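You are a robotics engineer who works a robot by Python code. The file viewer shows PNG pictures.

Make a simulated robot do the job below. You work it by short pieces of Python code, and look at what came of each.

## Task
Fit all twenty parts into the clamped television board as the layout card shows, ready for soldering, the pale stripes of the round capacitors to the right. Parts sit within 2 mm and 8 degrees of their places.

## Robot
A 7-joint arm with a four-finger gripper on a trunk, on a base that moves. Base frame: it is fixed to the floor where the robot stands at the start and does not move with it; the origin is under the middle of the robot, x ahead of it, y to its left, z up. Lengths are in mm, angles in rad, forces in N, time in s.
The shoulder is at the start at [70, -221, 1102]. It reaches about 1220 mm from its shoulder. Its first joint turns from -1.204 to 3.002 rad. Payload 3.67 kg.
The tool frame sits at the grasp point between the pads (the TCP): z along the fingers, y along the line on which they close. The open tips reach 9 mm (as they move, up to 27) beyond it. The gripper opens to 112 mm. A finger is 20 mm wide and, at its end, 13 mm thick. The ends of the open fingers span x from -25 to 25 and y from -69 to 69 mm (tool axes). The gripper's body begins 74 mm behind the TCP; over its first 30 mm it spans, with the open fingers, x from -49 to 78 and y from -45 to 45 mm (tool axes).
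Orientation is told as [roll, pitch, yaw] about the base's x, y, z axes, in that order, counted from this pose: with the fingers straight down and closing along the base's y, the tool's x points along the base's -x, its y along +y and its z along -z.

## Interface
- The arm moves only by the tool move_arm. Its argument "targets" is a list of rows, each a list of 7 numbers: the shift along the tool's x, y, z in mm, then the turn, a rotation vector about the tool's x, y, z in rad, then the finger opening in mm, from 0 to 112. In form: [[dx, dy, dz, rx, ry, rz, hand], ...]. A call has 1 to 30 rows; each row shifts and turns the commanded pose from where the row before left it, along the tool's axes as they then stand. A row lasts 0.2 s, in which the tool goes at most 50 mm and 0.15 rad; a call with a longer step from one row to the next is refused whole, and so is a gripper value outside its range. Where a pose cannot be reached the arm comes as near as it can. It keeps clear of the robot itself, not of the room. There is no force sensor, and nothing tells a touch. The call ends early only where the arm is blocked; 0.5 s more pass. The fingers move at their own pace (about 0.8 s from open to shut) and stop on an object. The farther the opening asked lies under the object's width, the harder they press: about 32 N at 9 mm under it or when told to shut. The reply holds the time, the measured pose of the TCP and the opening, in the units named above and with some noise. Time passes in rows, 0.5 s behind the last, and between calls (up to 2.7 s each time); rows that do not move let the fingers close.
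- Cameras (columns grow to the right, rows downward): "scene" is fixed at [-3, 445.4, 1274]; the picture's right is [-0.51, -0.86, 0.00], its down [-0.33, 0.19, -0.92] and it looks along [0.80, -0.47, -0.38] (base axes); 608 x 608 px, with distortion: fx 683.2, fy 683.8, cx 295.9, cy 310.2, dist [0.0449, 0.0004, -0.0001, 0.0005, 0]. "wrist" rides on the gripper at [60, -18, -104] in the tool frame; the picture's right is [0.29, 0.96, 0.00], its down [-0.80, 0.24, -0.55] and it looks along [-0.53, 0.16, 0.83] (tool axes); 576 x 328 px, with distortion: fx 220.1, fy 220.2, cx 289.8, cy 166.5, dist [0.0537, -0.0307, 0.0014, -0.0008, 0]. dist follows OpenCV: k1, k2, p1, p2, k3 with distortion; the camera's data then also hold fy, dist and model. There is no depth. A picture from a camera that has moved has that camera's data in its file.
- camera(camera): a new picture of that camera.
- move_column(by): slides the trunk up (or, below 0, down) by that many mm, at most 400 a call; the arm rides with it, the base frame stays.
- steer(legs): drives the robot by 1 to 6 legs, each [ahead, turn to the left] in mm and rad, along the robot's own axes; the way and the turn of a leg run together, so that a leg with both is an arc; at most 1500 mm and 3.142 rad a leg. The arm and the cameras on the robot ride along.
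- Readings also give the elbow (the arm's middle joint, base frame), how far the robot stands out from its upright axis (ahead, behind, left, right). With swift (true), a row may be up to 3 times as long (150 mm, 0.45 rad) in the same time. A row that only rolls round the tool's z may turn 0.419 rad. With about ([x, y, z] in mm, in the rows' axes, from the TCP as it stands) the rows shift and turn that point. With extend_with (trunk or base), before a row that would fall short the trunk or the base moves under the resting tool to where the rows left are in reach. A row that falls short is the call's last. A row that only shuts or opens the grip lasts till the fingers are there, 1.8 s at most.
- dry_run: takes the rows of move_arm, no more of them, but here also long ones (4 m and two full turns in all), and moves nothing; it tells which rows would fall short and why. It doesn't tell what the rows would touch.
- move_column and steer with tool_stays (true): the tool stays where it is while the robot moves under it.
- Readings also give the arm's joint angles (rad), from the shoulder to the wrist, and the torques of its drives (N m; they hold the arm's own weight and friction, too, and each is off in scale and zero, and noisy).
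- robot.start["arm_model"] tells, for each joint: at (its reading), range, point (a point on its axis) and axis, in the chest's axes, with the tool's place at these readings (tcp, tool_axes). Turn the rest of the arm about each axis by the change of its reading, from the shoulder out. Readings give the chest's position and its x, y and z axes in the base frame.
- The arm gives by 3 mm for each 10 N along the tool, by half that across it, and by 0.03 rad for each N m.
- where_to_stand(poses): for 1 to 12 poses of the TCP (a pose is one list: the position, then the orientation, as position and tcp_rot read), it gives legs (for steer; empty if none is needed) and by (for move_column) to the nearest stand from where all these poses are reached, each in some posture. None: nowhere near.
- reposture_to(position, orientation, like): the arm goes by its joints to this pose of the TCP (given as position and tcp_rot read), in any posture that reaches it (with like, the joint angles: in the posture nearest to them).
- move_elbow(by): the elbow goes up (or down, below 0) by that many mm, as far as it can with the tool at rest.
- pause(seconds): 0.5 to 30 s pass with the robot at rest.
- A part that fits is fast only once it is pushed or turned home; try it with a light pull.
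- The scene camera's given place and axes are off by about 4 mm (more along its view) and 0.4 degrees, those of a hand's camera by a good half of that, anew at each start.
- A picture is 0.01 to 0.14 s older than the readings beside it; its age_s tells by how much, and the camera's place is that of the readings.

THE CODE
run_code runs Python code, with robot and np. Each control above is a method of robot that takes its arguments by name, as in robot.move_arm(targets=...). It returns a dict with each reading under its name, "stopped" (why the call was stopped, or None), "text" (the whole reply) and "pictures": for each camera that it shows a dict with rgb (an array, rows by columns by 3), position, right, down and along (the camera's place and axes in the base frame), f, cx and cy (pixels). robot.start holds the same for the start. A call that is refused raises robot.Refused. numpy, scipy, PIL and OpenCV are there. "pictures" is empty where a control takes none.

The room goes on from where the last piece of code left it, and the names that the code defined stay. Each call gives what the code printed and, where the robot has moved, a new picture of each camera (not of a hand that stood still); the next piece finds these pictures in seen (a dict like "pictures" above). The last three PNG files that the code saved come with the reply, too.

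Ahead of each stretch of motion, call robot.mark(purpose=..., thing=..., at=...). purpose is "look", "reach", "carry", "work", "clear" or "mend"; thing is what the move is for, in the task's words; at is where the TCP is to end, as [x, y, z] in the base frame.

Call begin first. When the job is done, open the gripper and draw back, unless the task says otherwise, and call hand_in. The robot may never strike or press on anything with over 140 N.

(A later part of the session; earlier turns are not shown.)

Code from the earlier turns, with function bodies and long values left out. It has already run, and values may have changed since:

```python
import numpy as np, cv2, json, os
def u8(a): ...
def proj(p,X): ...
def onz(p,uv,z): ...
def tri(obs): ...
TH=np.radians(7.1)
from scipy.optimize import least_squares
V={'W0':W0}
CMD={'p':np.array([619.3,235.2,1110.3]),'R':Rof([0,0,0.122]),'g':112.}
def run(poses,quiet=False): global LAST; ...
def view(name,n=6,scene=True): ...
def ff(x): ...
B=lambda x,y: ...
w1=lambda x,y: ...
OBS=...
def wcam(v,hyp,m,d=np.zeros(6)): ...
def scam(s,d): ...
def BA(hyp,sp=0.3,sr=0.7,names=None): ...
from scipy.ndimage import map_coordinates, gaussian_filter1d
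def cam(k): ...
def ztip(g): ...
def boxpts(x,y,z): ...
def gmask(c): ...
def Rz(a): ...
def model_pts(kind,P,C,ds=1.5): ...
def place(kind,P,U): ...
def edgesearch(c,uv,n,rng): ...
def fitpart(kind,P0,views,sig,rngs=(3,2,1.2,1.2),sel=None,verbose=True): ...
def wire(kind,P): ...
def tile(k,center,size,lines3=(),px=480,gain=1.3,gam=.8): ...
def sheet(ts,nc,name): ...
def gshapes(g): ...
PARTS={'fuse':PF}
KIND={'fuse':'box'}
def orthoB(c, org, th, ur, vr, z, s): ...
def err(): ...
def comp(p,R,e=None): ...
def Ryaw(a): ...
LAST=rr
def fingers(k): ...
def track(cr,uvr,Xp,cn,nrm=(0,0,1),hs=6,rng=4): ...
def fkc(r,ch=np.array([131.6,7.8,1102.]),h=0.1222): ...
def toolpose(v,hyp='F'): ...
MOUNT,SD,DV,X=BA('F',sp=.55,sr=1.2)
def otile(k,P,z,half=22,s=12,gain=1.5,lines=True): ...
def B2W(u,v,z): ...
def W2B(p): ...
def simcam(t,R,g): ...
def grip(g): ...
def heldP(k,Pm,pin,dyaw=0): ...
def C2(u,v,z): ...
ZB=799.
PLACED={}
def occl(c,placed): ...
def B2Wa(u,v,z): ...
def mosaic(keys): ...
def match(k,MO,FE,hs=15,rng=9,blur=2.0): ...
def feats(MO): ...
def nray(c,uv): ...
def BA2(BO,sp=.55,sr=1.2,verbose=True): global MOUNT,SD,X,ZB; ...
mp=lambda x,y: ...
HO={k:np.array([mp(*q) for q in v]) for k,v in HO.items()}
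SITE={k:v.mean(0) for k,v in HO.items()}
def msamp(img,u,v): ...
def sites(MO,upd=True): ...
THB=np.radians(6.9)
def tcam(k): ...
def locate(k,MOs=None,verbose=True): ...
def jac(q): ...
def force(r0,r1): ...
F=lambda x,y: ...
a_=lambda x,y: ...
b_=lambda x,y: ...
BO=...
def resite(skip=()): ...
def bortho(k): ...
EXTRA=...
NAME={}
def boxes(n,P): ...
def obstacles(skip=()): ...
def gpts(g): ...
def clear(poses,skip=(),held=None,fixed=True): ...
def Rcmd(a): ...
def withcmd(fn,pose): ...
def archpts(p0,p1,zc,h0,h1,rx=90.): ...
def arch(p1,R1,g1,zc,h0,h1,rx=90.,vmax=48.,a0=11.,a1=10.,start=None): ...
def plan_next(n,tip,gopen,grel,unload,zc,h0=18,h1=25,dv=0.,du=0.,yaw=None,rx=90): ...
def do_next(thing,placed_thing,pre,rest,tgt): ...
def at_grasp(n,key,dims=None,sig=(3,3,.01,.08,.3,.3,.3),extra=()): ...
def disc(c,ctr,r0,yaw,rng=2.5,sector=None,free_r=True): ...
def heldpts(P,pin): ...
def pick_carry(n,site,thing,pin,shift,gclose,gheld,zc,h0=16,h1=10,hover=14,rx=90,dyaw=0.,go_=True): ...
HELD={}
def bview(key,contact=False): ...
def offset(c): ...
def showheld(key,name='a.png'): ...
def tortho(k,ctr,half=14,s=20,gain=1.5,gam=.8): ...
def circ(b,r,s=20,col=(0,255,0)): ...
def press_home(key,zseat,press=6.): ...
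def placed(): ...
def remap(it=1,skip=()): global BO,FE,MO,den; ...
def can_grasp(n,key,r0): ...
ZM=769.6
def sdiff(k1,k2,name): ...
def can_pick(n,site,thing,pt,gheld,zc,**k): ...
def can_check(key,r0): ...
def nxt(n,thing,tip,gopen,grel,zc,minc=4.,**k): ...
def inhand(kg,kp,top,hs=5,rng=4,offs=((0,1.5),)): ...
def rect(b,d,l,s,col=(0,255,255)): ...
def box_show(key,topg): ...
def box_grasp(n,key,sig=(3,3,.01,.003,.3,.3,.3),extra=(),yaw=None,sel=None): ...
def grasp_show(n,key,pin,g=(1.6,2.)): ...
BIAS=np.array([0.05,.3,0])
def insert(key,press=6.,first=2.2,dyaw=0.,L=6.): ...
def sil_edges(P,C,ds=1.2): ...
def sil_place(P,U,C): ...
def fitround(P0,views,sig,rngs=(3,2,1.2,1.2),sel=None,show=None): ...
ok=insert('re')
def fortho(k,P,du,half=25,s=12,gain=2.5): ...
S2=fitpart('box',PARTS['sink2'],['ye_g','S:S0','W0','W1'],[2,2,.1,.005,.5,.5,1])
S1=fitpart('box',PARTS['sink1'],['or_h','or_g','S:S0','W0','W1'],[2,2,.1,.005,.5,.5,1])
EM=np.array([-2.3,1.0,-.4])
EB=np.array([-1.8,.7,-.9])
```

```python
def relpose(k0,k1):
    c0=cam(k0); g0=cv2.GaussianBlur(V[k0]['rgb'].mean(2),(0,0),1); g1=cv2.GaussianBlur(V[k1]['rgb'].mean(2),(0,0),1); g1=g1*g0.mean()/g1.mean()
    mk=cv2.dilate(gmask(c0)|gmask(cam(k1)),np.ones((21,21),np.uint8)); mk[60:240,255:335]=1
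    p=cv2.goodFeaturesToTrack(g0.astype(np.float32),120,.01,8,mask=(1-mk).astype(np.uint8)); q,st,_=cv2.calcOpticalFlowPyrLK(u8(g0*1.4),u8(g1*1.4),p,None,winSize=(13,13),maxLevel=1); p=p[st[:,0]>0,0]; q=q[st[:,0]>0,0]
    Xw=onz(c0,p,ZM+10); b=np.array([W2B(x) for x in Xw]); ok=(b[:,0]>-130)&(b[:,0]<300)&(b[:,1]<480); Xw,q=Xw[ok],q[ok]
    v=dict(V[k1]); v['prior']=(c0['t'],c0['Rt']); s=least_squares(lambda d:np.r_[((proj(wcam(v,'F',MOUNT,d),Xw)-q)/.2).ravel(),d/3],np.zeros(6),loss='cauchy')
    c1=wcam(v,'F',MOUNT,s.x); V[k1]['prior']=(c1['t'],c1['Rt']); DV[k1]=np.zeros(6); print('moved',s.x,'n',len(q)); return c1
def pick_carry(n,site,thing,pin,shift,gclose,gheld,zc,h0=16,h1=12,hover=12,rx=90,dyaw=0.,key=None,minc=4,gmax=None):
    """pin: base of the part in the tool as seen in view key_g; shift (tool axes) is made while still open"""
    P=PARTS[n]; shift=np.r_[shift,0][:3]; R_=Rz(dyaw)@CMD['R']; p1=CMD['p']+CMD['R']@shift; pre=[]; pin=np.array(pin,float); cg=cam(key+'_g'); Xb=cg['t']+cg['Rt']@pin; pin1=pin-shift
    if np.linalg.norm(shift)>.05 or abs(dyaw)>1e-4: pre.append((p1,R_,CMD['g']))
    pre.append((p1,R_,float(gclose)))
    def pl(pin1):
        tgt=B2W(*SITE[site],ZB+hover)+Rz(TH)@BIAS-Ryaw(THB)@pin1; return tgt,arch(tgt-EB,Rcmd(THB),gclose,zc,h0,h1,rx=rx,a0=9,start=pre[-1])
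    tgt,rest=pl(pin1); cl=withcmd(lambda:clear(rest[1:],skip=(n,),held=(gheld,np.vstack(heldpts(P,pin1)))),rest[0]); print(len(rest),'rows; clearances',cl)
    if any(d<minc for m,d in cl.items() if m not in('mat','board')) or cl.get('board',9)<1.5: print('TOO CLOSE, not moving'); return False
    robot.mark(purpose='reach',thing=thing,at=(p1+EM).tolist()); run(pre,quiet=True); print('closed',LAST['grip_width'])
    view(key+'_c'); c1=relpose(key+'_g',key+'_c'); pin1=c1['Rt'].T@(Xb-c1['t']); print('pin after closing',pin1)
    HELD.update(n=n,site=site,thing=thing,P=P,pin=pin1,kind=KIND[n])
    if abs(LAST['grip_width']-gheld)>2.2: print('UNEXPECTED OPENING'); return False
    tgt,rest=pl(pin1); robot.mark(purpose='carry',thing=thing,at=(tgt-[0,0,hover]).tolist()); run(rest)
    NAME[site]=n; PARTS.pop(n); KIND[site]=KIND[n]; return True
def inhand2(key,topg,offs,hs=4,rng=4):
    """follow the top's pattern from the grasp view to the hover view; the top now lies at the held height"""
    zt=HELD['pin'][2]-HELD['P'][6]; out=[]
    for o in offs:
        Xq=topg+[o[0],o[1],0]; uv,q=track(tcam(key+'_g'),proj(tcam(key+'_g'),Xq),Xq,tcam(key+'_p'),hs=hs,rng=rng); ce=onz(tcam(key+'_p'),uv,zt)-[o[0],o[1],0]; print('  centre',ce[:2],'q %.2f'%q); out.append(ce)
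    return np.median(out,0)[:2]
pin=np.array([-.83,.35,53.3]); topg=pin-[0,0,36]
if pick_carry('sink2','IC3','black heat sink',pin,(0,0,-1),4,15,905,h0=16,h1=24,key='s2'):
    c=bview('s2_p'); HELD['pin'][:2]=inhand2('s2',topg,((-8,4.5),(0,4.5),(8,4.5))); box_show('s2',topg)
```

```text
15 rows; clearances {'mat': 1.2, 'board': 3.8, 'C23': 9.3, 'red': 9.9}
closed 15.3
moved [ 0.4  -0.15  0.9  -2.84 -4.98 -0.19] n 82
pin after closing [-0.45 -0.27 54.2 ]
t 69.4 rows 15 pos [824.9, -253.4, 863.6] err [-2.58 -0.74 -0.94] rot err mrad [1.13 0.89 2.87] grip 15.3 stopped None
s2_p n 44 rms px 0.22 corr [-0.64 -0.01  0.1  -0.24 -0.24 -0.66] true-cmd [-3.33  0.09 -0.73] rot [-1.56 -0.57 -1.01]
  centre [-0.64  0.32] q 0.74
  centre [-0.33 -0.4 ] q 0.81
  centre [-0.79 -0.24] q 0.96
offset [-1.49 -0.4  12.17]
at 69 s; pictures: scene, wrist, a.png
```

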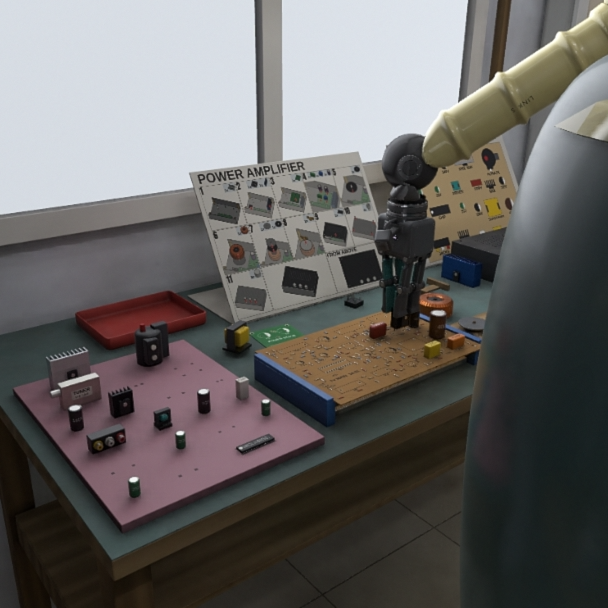

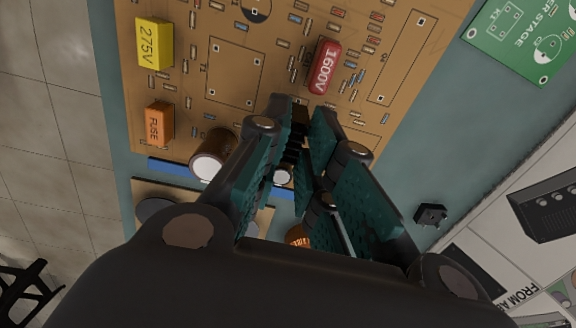

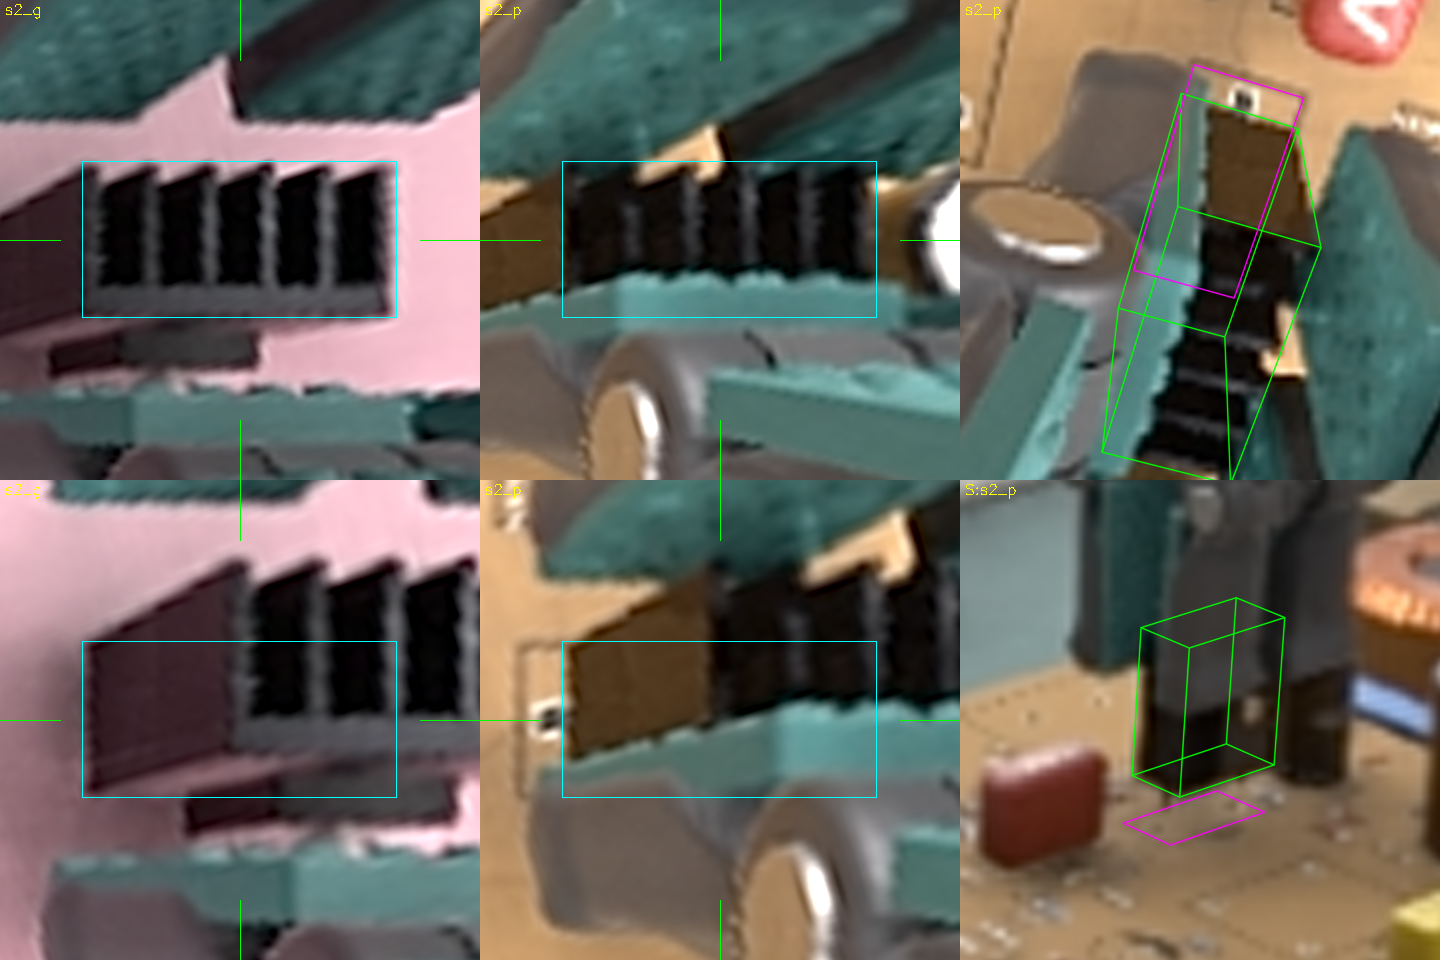

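```python
ETYP=[-1.8,.6]
ok=insert('s2'); print(ok)
if ok:
    placed()
    if nxt('blk2','black 160V capacitor',14,30,25,892,h0=16,h1=22): pt=can_grasp('blk2','k2_g',6.75)
```

```text
s2_e0 n 40 rms px 0.21 corr [ 0.18  0.5   0.45 -0.34 -0.7  -0.  ] true-cmd [-2.39  0.94  1.64] rot [-3.47  3.23  1.15]
entered: offset [0.16 0.81 4.84] force [-2.1  -0.24  4.64]
s2_s n 37 rms px 0.19 corr [ 0.01 -0.28 -0.19 -0.71 -0.22 -0.62] true-cmd [-2.61  1.22  7.02] rot [-7.77 -0.25  1.08]
pressed: offset [0.14 0.86 1.02] force [-4.67 -4.37 19.29] grip 15.3
False
at 71 s; pictures: scene, wrist
```

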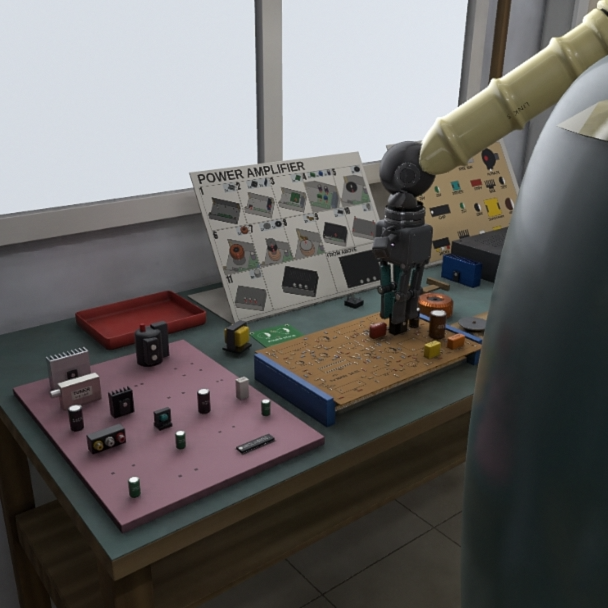

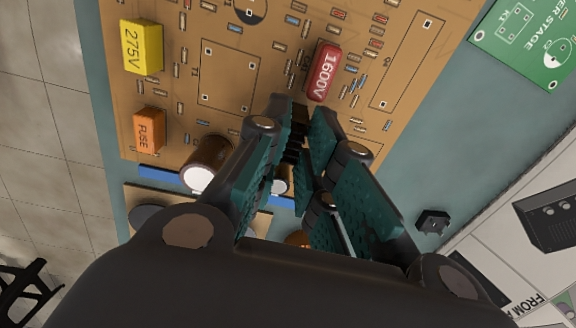

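```python
FH={}
def addholes(n,center_uv,site,removed_after):
    for i,h in enumerate(HO[site]-SITE[site]): FH['%s%d'%(n,i)]=[B2W(center_uv[0]+h[0],center_uv[1]+h[1],ZM),removed_after]
ORDER=list(V)
addholes('trafo',(166.6,228.5),'trafo','W0'); addholes('fuse',W2B([668.9,194.7,0]),'fuse','or_l'); addholes('blk3',W2B([866.6,62.6,0]),'C23','k3_p'); addholes('brown',W2B([915.3,174.8,0]),'brown','br_p')
addholes('yellow',W2B([734.5,112.4,0]),'yellow','ye_p'); addholes('red',W2B([715.8,260.8,0]),'red','re_p'); addholes('sink2',W2B([856.8,137.3,0]),'IC3','s2_p')
def findhole(c,Xh):
    t=np.arange(-5,5.01,.2); Uu,Vv=np.meshgrid(t,t,indexing='ij'); Xw=Xh+np.stack([Uu,Vv,0*Uu],-1)@Rz(TH).T; uv=proj(c,Xw)
    if uv[...,0].min()<1 or uv[...,1].min()<1 or uv[...,0].max()>574 or uv[...,1].max()>326 or np.dot(Xh-c['position'],c['along'])<40: return None
    if c['mk'][uv[...,1].round().astype(int),uv[...,0].round().astype(int)].any(): return None
    g=map_coordinates(c['rgb'][...,0],[uv[...,1],uv[...,0]],order=1); rim=np.r_[g[0],g[-1],g[:,0],g[:,-1]]
    if np.percentile(rim,10)<.75*np.median(rim): return None
    d=np.clip(1-g/np.median(rim),0,1)
    if d.max()<.2: return None
    w=np.clip(d/d.max()-.4,0,.3); w*=np.hypot(Uu,Vv)<3.6; o=np.array([(w*Uu).sum(),(w*Vv).sum(),0])/(w.sum()+1e-9)
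    if not 4<(w>0).sum()*.04<20 or np.hypot(*o[:2])>2.2: return None
    return proj(c,Xh+Rz(TH)@o)
LIDS=dict(green1=(21,4.9),green2=(21,4.9),green3=(21,4.9),blk1=(32,6.72),blk2=(32,6.72))
def matobs(k):
    c=cam(k); c['mk']=gmask(c); order=list(V); out={}
    for n,(Xh,aft) in FH.items():
        if order.index(k)>=order.index(aft):
            u=findhole(c,Xh)
            if u is not None: out['h_'+n]=u
    for n,(h,r0) in LIDS.items():
        if n in PARTS:
            Xt=PARTS[n][:3]+[0,0,h]; u=proj(c,Xt+boxpts([-8,8],[-8,8],[0])); 
            if np.dot(Xt-c['position'],c['along'])>50 and u.min()>2 and u[:,0].max()<573 and u[:,1].max()<325 and not c['mk'][u[:,1].astype(int),u[:,0].astype(int)].any():
                ct,r_,sa,e_=disc(c,Xt,r0,THB,rng=1.8)
                if abs(r_/r0-1)<.05 and e_<.15: out[n]=proj(c,ct)
    return out
MK=['or_h','or_g','or_l','k3_g','br_g','ye_g','re_g','s2_g']
for k in MK:
    o=matobs(k); print(k,list(o))
    for n,u in o.items(): OBS.setdefault(n,{})[k]=u
z0={k:cam(k)['t'].copy() for k in MK}
BA2(BO)
for k in MK: print(k,cam(k)['t']-z0[k])
print({n:round(X[n][2],2) for n in X if n[:2]=='h_' or n in LIDS})
```

```text
or_h []
or_g []
or_l []
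k3_g ['h_trafo0', 'h_trafo2', 'green3']
br_g ['h_trafo0', 'h_trafo1', 'h_trafo2', 'h_trafo3', 'blk2']
ye_g ['h_trafo0', 'h_trafo1', 'h_trafo3', 'green3']
re_g ['green1', 'blk1']
s2_g ['h_blk30', 'h_blk31', 'h_brown1', 'h_yellow0', 'h_yellow1', 'green3', 'blk2']
n 970 rms 0.48 mount [ 0.98 -1.87  1.1   0.95 -5.14  1.03] +- [0.2  0.18 0.57 0.81 0.91 0.79] tips [ 8.96 26.18] scene [ 0.16 -5.93  0.27 -5.11 -1.87 -2.75] ZB 797.43 +- 0.61
or_h [-0.09  0.05  0.05]
or_g [-0.1   0.05  0.03]
or_l [0. 0. 0.]
k3_g [-0.22 -0.01 -0.13]
br_g [ 0.5  -0.07 -0.02]
ye_g [ 0.05 -0.22  0.24]
re_g [ 0.05 -0.09 -0.33]
s2_g [-0.11 -0.02  0.08]
{'green1': np.float64(790.66), 'green2': np.float64(790.75), 'green3': np.float64(789.99), 'blk1': np.float64(801.32), 'blk2': np.float64(801.14), 'h_trafo0': np.float64(769.72), 'h_trafo2': np.float64(769.65), 'h_trafo1': np.float64(769.73), 'h_trafo3': np.float64(769.65)}
at 71 s; pictures: none, as the robot has not moved
```

```python
robot.mark(purpose='work',thing=HELD['thing'],at=(cam('s2_s')['t']-[0,0,1]).tolist())
run([(CMD['p']+Rz(TH)@[-.2,-.4,-2.5],CMD['R'],CMD['g'])],quiet=True)
c=bview('s2_s2',True); print(offset(c),force(HELD['rf'],LAST)[0])
for Xq in (B2W(*HO['trafo'][0],ZB),B2W(*HO['trafo'][3],ZB),B2W(*HO['wide'][1],ZB)):
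    u=proj(cam('s2_s'),Xq); print(track(cam('s2_s'),u,Xq,dict(cam('s2_s'),rgb=V['s2_s2']['rgb']),hs=7,rng=2)[0]-u)
print(inhand('s2_p','s2_s2',HELD['pin']-[0,0,36],offs=((0,4.5),(5,4))))
showheld('s2_s2')
```

```text
s2_s2 n 40 rms px 0.21 corr [-0.19 -0.37  0.23 -0.49 -0.64 -0.75] true-cmd [-2.51  1.51  9.43] rot [-5.45 -1.63  1.22]
[0.16 0.85 0.94] [-3.84 -3.35 26.07]
[0.   0.02]
[-0.07  0.02]
[-0.05 -0.04]
  shift (0, 4.5) [0.   0.01] q 1.00
  shift (5, 4) [0.01 0.01] q 1.00
[[ 0.    0.01 -0.  ]
 [ 0.01  0.01  0.  ]]
at 72 s; pictures: scene, wrist, a.png
```

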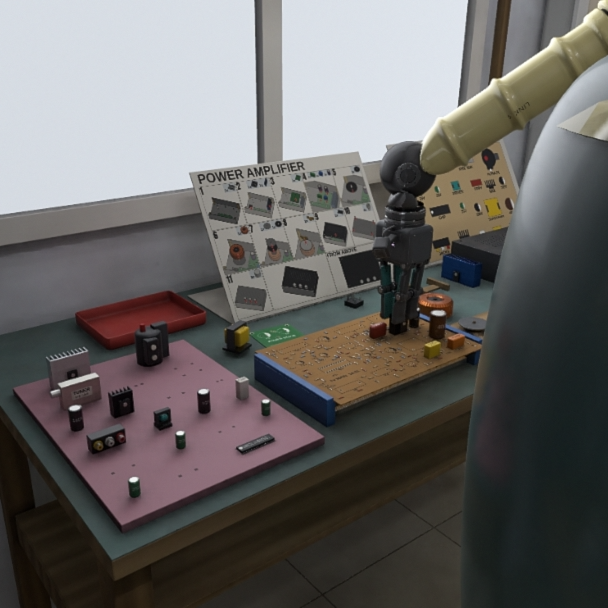

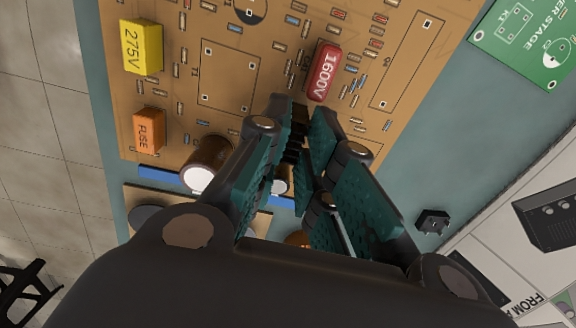

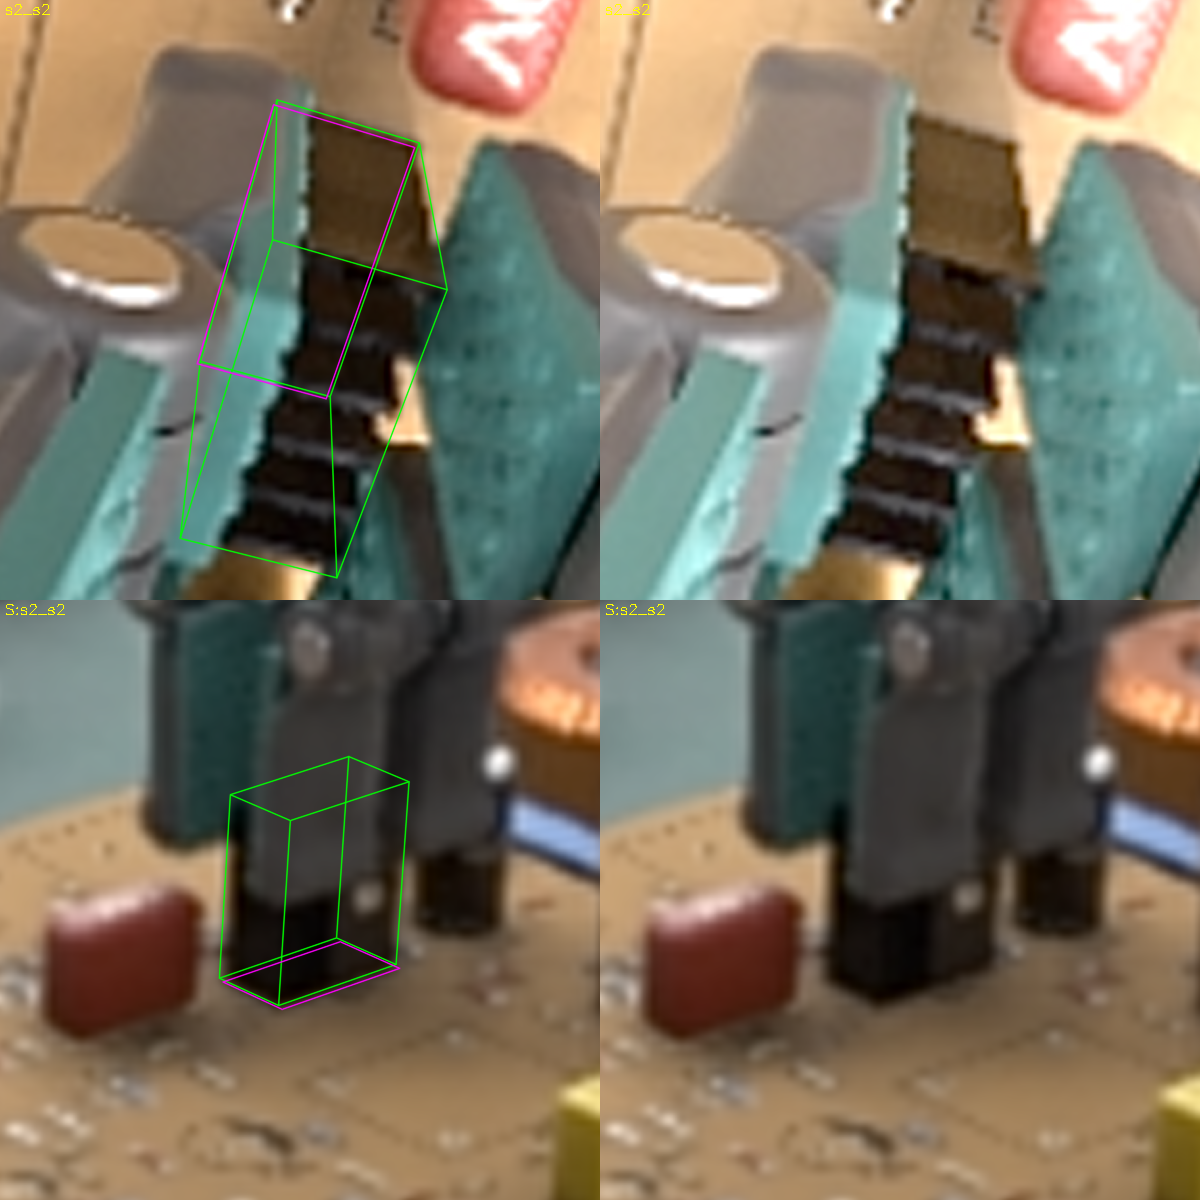

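```python
HELD['unload']=float(cam('s2_s2')['t'][2]-CMD['p'][2]+1.0); placed()
def matloc(k):
    """refine the pose of a view over the mat from foam holes and lids that earlier views fixed"""
    o=matobs(k); kn=[n for n in o if n in X and len(OBS.get(n,{}))>=2]
    pl=[n for n in o if n not in kn and n[:2]=='h_' and len(OBS.get(n,{}))==1]
    Xs=[X[n] for n in kn]+[onz(cam(list(OBS[n])[0]),list(OBS[n].values())[0],ZM) for n in pl]; uv=[o[n] for n in kn+pl]
    if Xs:
        s=least_squares(lambda d:np.r_[((proj(wcam(V[k],'F',MOUNT,d),np.array(Xs))-np.array(uv))/.4).ravel(),d/np.r_[[.55]*3,[1.2]*3]],np.zeros(6),loss='soft_l1'); DV[k]=s.x; print('matloc',kn+pl,s.x)
    for n,u in o.items(): OBS.setdefault(n,{})[k]=u
    MK.append(k); return cam(k)
def can_grasp(n,key,r0):
    view(key); c=matloc(key); P=PARTS[n]; ct,r_,sa,e_=disc(c,P[:3]+[0,0,P[6]],r0,THB); pt=c['Rt'].T@(ct-c['t'])
    print('lid r %.2f stripe %.1f err %.2f'%(r_,sa,e_),'vs map',ct[:2]-P[:2],'top in tool',pt,'true-cmd',c['t']-CMD['p'])
    hf=P[4]/2+5; s=300/hf
    sheet([circ(tortho(key,pt,half=hf,s=s,gain=1.1),P[4]/2,s),circ(tortho(key,pt+[0,0,P[6]],half=hf,s=s,gain=2),P[4]/2-1,s)],2,'a.png'); return pt
for n in ('blk1','blk2'): PARTS[n][6]=31.7; PARTS[n][:2]=X[n][:2]
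for n in ('green1','green2','green3'): PARTS[n][:2]=X[n][:2]
if nxt('blk2','black 160V capacitor',14,30,25,892,h0=16,h1=22): pt=can_grasp('blk2','k2_g',6.75)
```

```text
14 rows; clearances {'IC3': 3.6, 'blk2': 5.1, 'red': 6.3, 'C23': 6.5, 'mat': 13.2, 'brown': 13.4}
released, opening 25.1
t 76.1 rows 14 pos [794.7, 118.5, 810.2] err [-1.71  0.29 -0.3 ] rot err mrad [-1.61 -1.46  4.87] grip 29.3 stopped None
matloc ['h_trafo0', 'blk2', 'h_yellow0', 'h_yellow1'] [ 0.39 -0.1  -0.21 -0.06 -0.58 -0.05]
lid r 6.73 stripe 0.7 err 0.05 vs map [0.2 0. ] top in tool [ 0.2  -0.41  8.02] true-cmd [-1.69  0.89 -1.18]
at 76 s; pictures: scene, wrist, a.png
```

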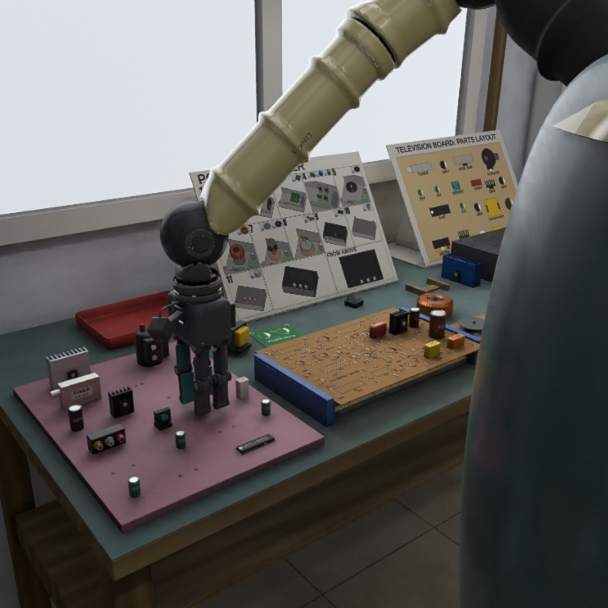

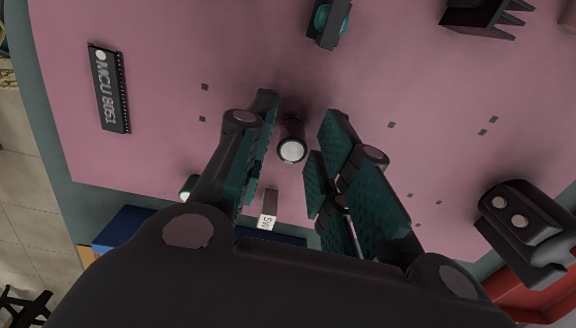

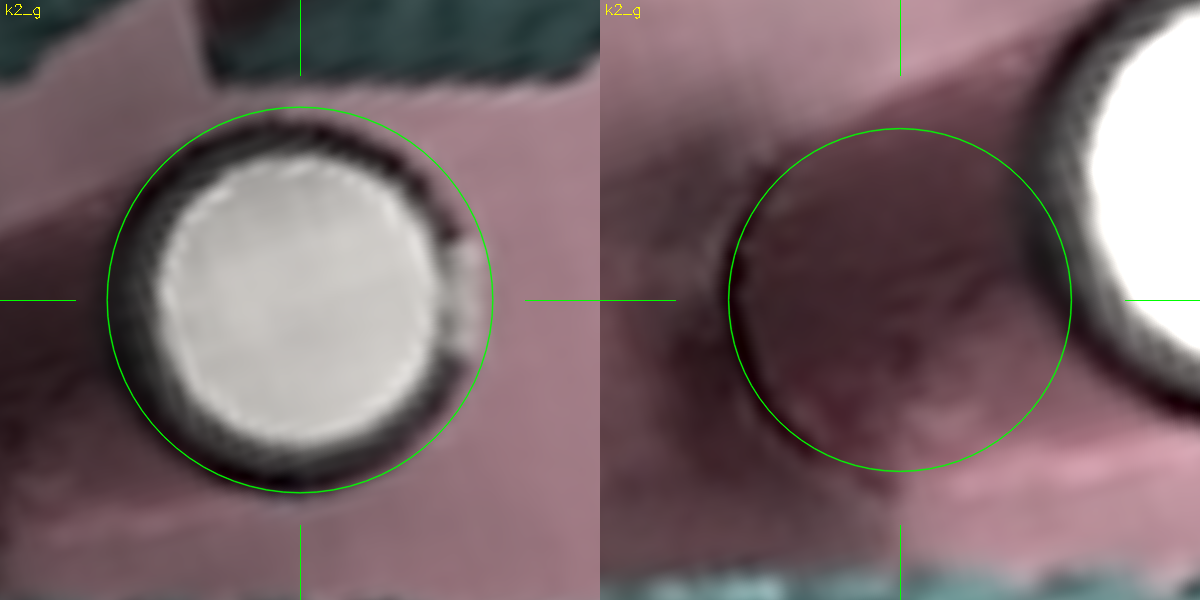

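```python
VC=np.array([-.9,.25]); BIAS=np.array([0.1,.25,0])
def can_pick(n,site,thing,pt,gheld,zc,key,gclose=None,**k):
    P=PARTS[n]; return pick_carry(n,site,thing,pt+[0,0,P[6]],pt[:2]-VC,max(0,gheld-12) if gclose is None else gclose,gheld,zc,key=key,**k)
if can_pick('blk2','C21','black 160V capacitor',pt,14.4,880,'k2',h0=20): can_check('k2',6.72)
```

```text
13 rows; clearances {'mat': 0.9, 'board': 3.8}
closed 14.5
moved [-1.42  0.28 -0.27  0.6  -0.06  0.45] n 84
pin after closing [-0.27  0.96 39.46]
t 80.4 rows 13 pos [773.2, -198.2, 849.8] err [-3.   -0.79  0.01] rot err mrad [-1.34  4.62  3.86] grip 14.5 stopped None
k2_p n 100 rms px 0.16 corr [-0.24 -0.16 -0.19 -0.46  0.21 -0.55] true-cmd [-2.97  0.5  -0.75] rot [-4.38  2.5   1.05]
in hand [-1.04  0.21  7.76] r 6.86 stripe -1.5 err 0.07
offset [-1.95 -0.73 12.15]
at 80 s; pictures: scene, wrist, a.png
```

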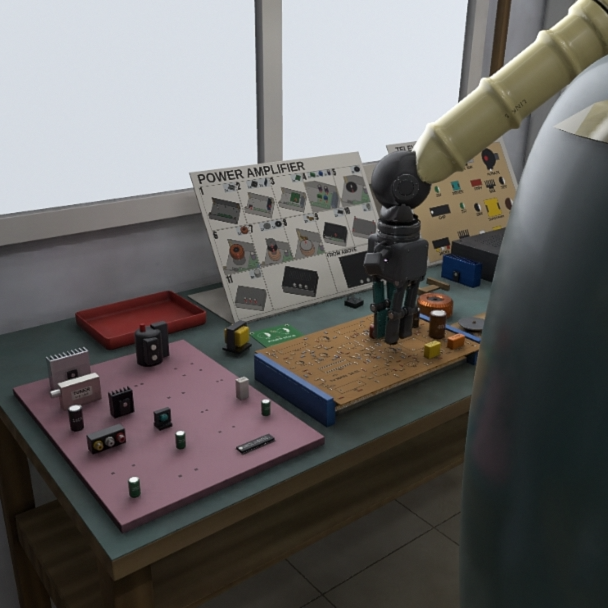

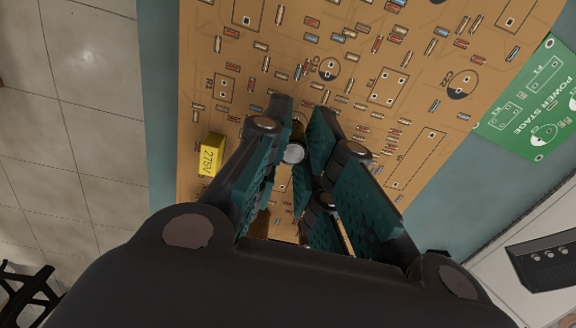

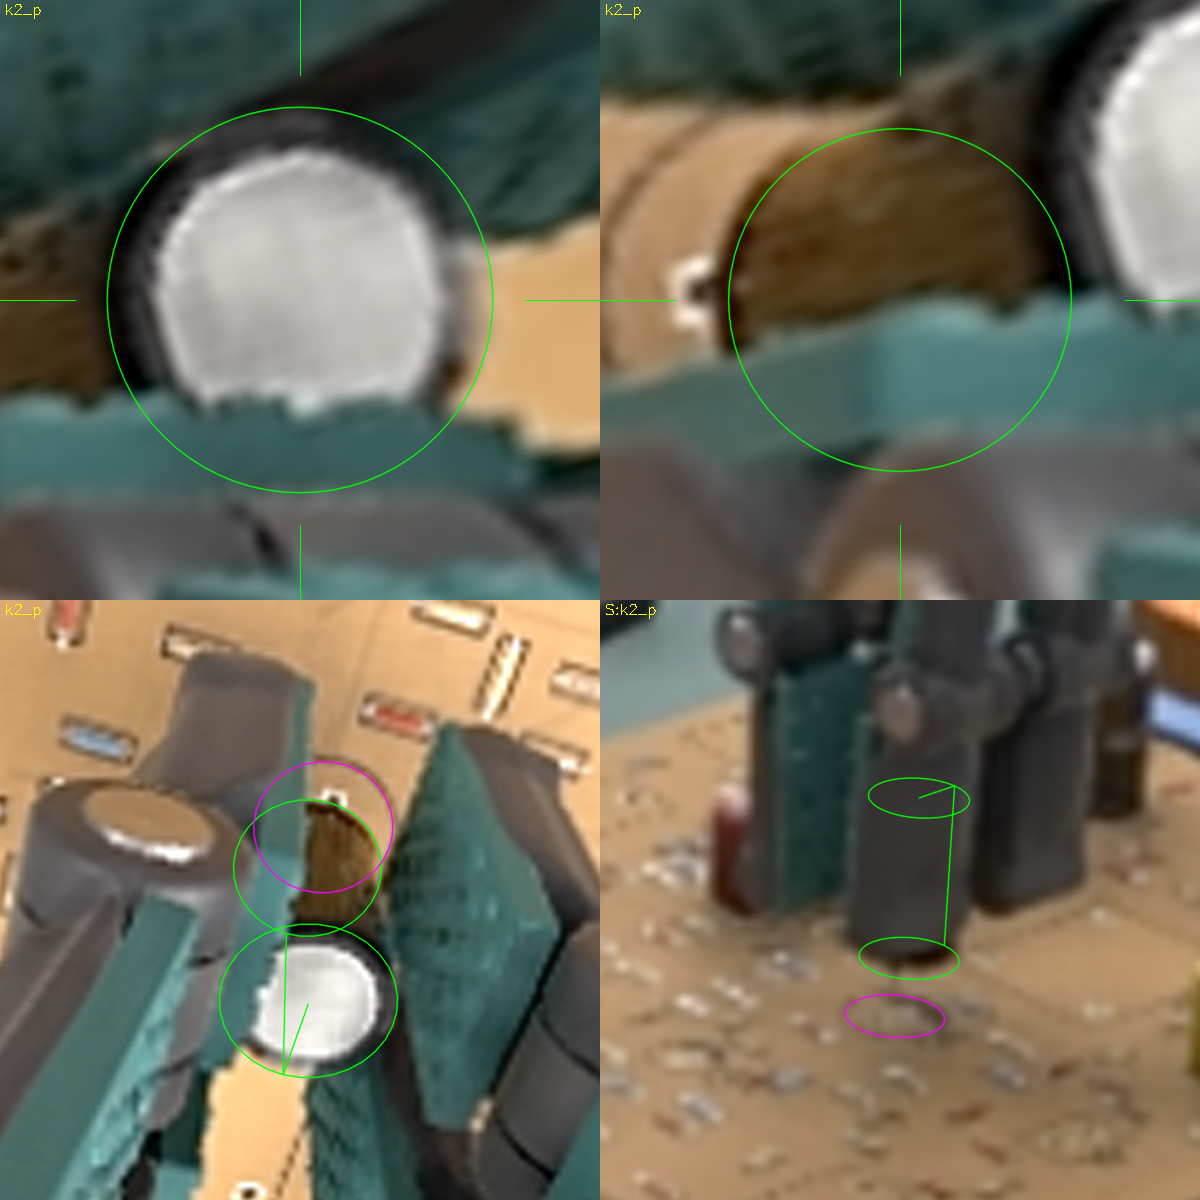

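```python
ETYP=[-2.1,.7]; EB=np.array([-2.6,.45,-.85]); HELD['pin'][0]=-.88
ok=insert('k2'); print(ok)
P=PARTS['trafo']
vis=[k for k in V if np.dot(P[:3]-cam(k)['position'],cam(k)['along'])>40 and (lambda u:0<u[0]<576 and 0<u[1]<328 and not gmask(cam(k))[int(u[1]),int(u[0])])(proj(cam(k),P[:3]+[0,0,20]))]; print(vis)
sheet([tile(k,P[:3]+[0,0,20],90,wire('box',P),px=450,gain=2) for k in ['S:S0']+vis][:9],3,'a.png')
```

```text
k2_e0 n 96 rms px 0.14 corr [ 0.4   0.01 -0.52 -0.47 -0.26 -0.06] true-cmd [-2.13  0.24  0.51] rot [-3.93  2.77  0.41]
entered: offset [ 0.49 -0.13  3.71] force [ 0.16 -0.13  3.67]
k2_s n 97 rms px 0.16 corr [ 0.13 -0.1  -0.04 -0.63 -0.39  0.09] true-cmd [-2.45  0.27  5.43] rot [-4.94 -3.99 -0.48]
pressed: offset [ 0.44 -0.13 -0.56] force [ 0.89 -3.43 17.49] grip 14.5
True
['b1']
at 82 s; pictures: scene, wrist, a.png
```

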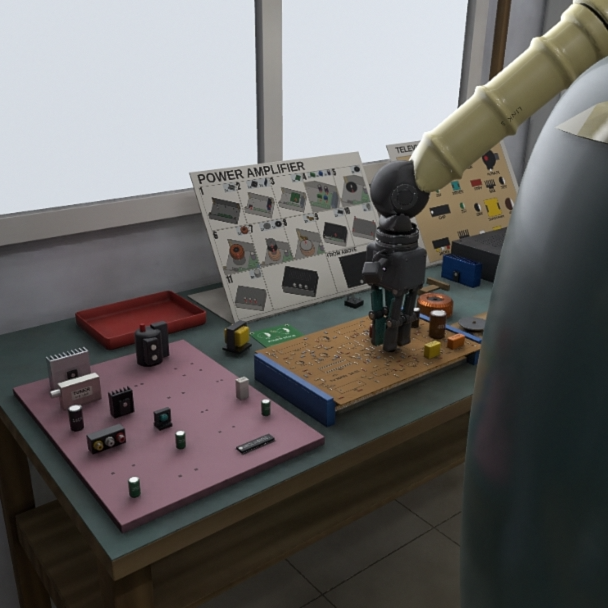

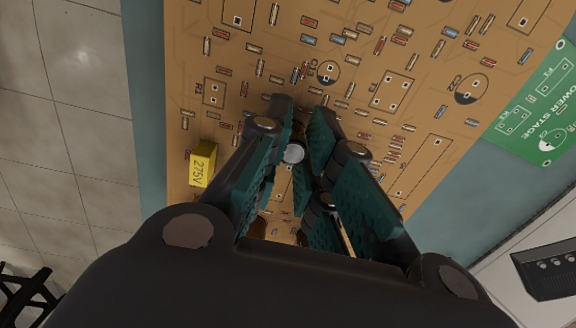

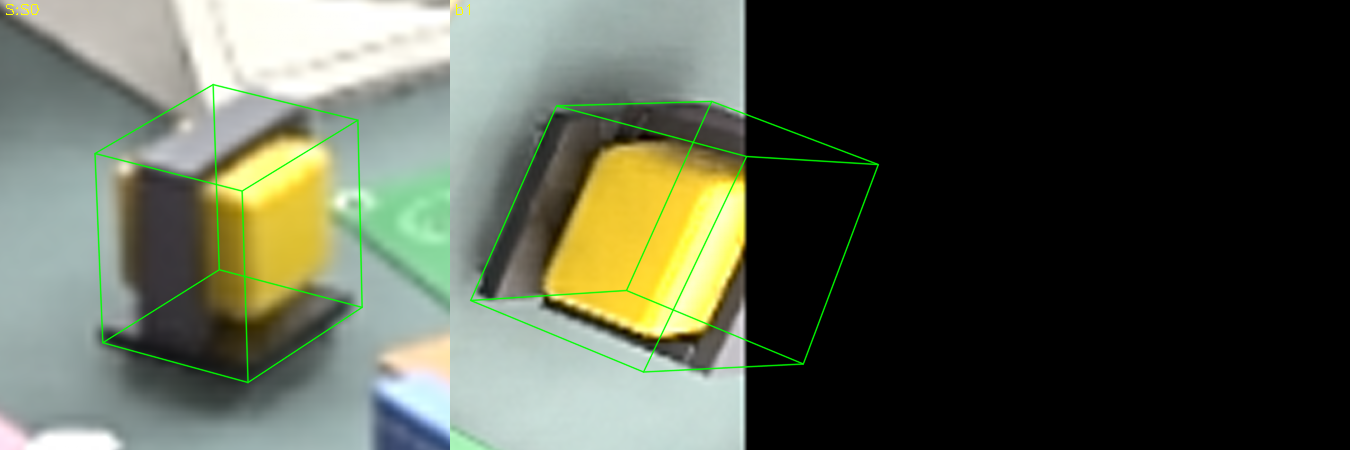

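```python
placed(); cs_=cam('S:S0'); cb=cam('b1')
NR=tri([(cb,a_(224,655)),(cs_,b_(812,735))])[0]; NL=tri([(cb,a_(415,197)),(cs_,b_(545,912))])[0]; FL=onz(cs_,b_(160,815),765.3); print(NR,NL,FL,np.linalg.norm(FL-NL),np.degrees(np.arctan2(*(FL-NL)[1::-1])),(FL+NR)/2)
print('core top',[onz(cs_,b_(*q),806) for q in ((262,365),(405,405),(700,232),(560,185))])
print('card',[onz(cs_,np.array(q),758) for q in ((233.,322.),(398.,282.),(188.,297.))])
sheet([tile('S:S0',[1060,-40,800],300,px=900)],1,'a.png')
```

```text
[962.07 -42.26 765.98] [944.17 -10.25 765.58] [976.48   7.77 765.3 ] 36.99198138056049 29.15409907050995 [969.27 -17.24 765.64]
core top [array([967.12,   1.83, 806.  ]), array([954.79,  -4.39, 806.  ]), array([973.31, -38.88, 806.  ]), array([987.24, -33.53, 806.  ])]
card [array([1086.39,  -66.1 ,  758.  ]), array([1105.14, -477.97,  758.  ]), array([1251.66,  -42.22,  758.  ])]
at 82 s; pictures: a.png
```

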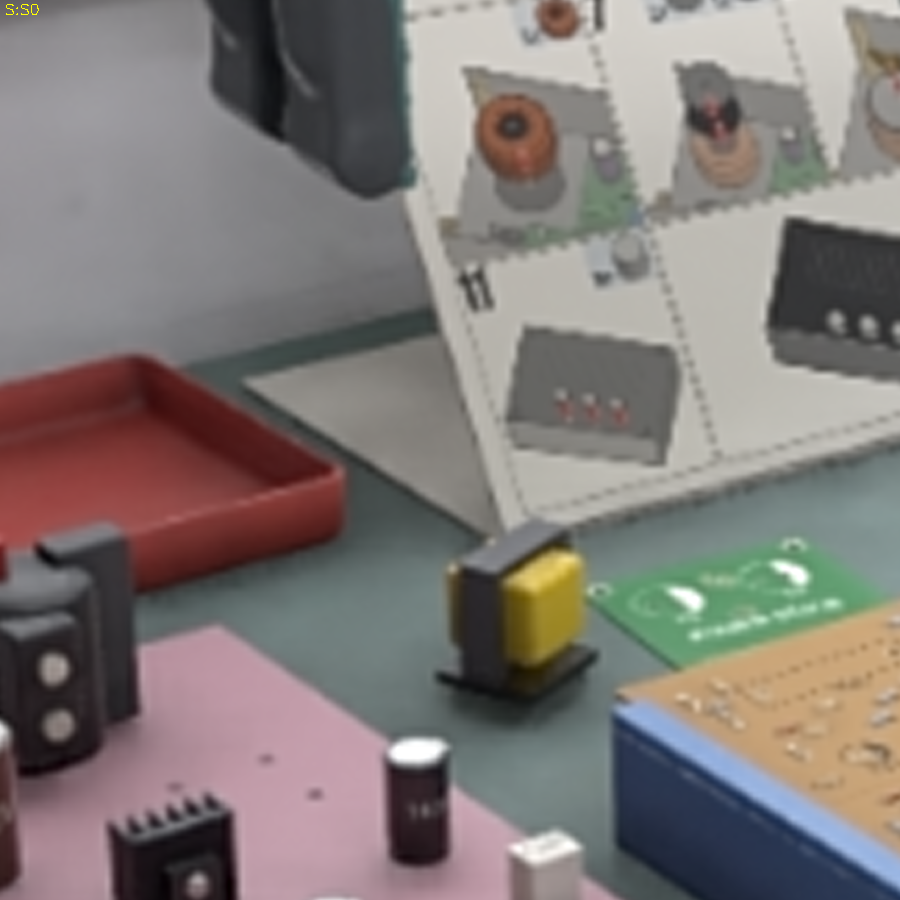

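```python
PARTS['trafo']=np.r_[969.5,-17.8,765.3,np.radians(29.1),36,42,41]
if nxt('trafo','yellow transformer',14,54,25,885,h0=22,h1=30,yaw=PARTS['trafo'][3]):
    view('tr_g'); V['tr_g']['placed']=list(PLACED); c=cam('tr_g')
    try: c=locate('tr_g')
    except Exception as e: print('no board features',e)
    pin=c['Rt'].T@(PARTS['trafo'][:3]-c['t']); print(pin,c['t']-CMD['p']); grasp_show('trafo','tr_g',pin,g=(2,2.5))
```

```text
12 rows; clearances {'C21': 2.0, 'trafo': 8.4, 'board': 13.5}
released, opening 25.1
t 86.2 rows 12 pos [969.7, -19.0, 802.9] err [-2.1  -0.2  -1.16] rot err mrad [ 4.82 -1.02 -0.59] grip 53.6 stopped None
tr_g n 24 rms px 0.66 corr [-0.19  0.29  0.04  0.96  1.06  1.48] true-cmd [-2.13  0.63 -1.25] rot [  1.69  -2.29 386.36]
[ 0.37 -0.07 37.51] [-2.13  0.63 -1.25]
at 86 s; pictures: scene, wrist, a.png
```

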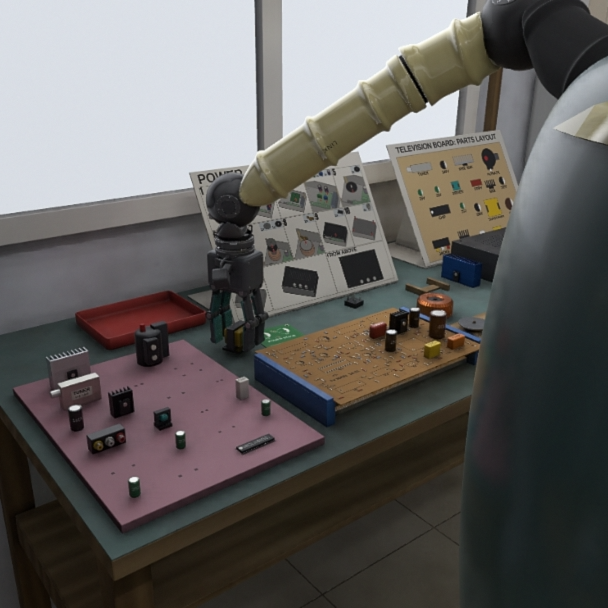

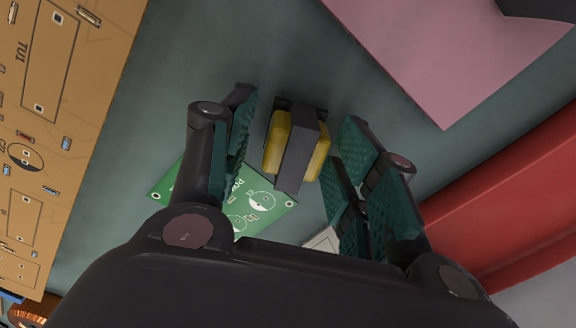

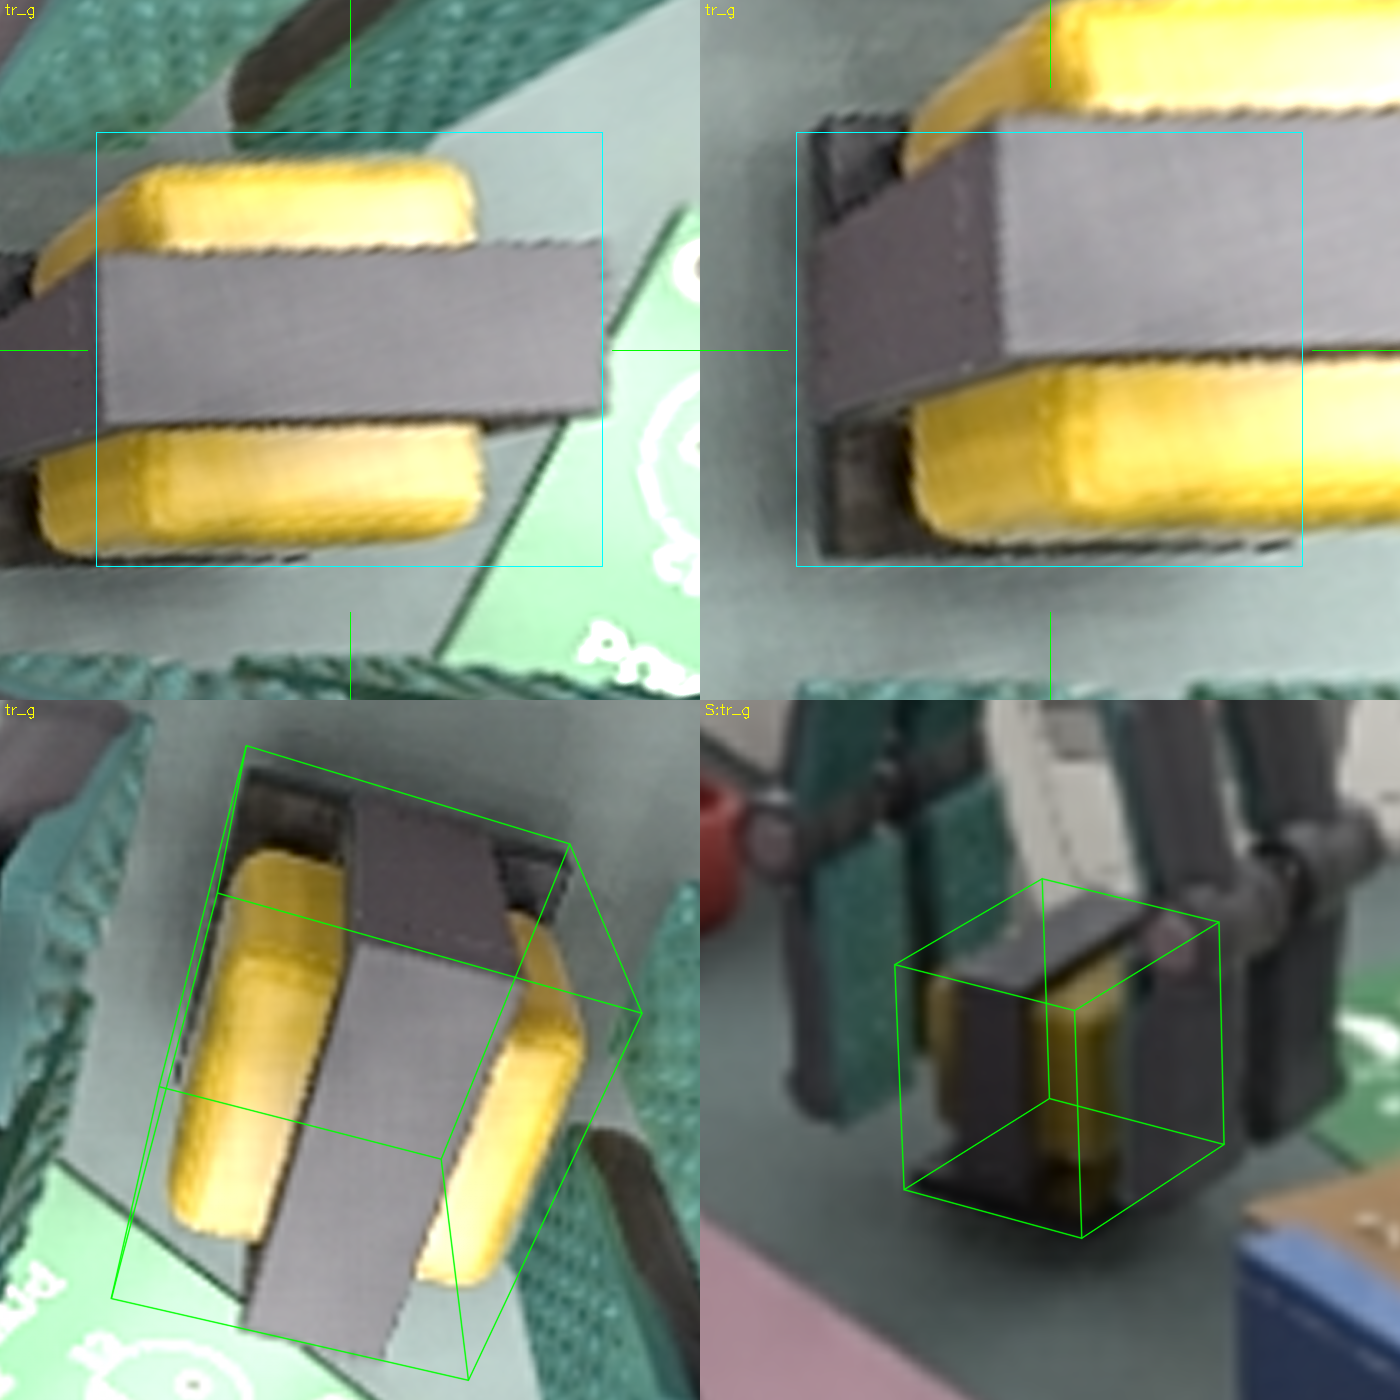

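```python
pin=np.array([.07,1.33,37.5]); topg=pin-[0,0,41]
ok=pick_carry('trafo','trafo','yellow transformer',pin,(0,1.1,0),22,34.5,897,h0=30,h1=34,hover=13,dyaw=np.radians(1.65),key='tr',rx=70)
if ok:
    c=bview('tr_p'); box_show('tr',topg)
```

```text
14 rows; clearances {'board': 4.7, 'IC3': 6.6, 'yellow': 12.2, 'C21': 12.4}
closed 33.9
moved [ 0.54 -0.4  -0.05  0.31 -1.19 26.49] n 56
pin after closing [ 0.66  1.03 37.46]
t 90.1 rows 14 pos [774.0, -244.9, 846.7] err [-1.7   0.   -2.04] rot err mrad [-1.22  3.63  4.86] grip 33.9 stopped None
tr_p n 51 rms px 0.21 corr [-0.33 -0.9  -0.78 -0.44 -0.27  0.14] true-cmd [-2.52 -0.33 -2.71] rot [-4.67  2.79  2.75]
offset [-0.04 -0.69 11.13]
at 90 s; pictures: scene, wrist, a.png
```

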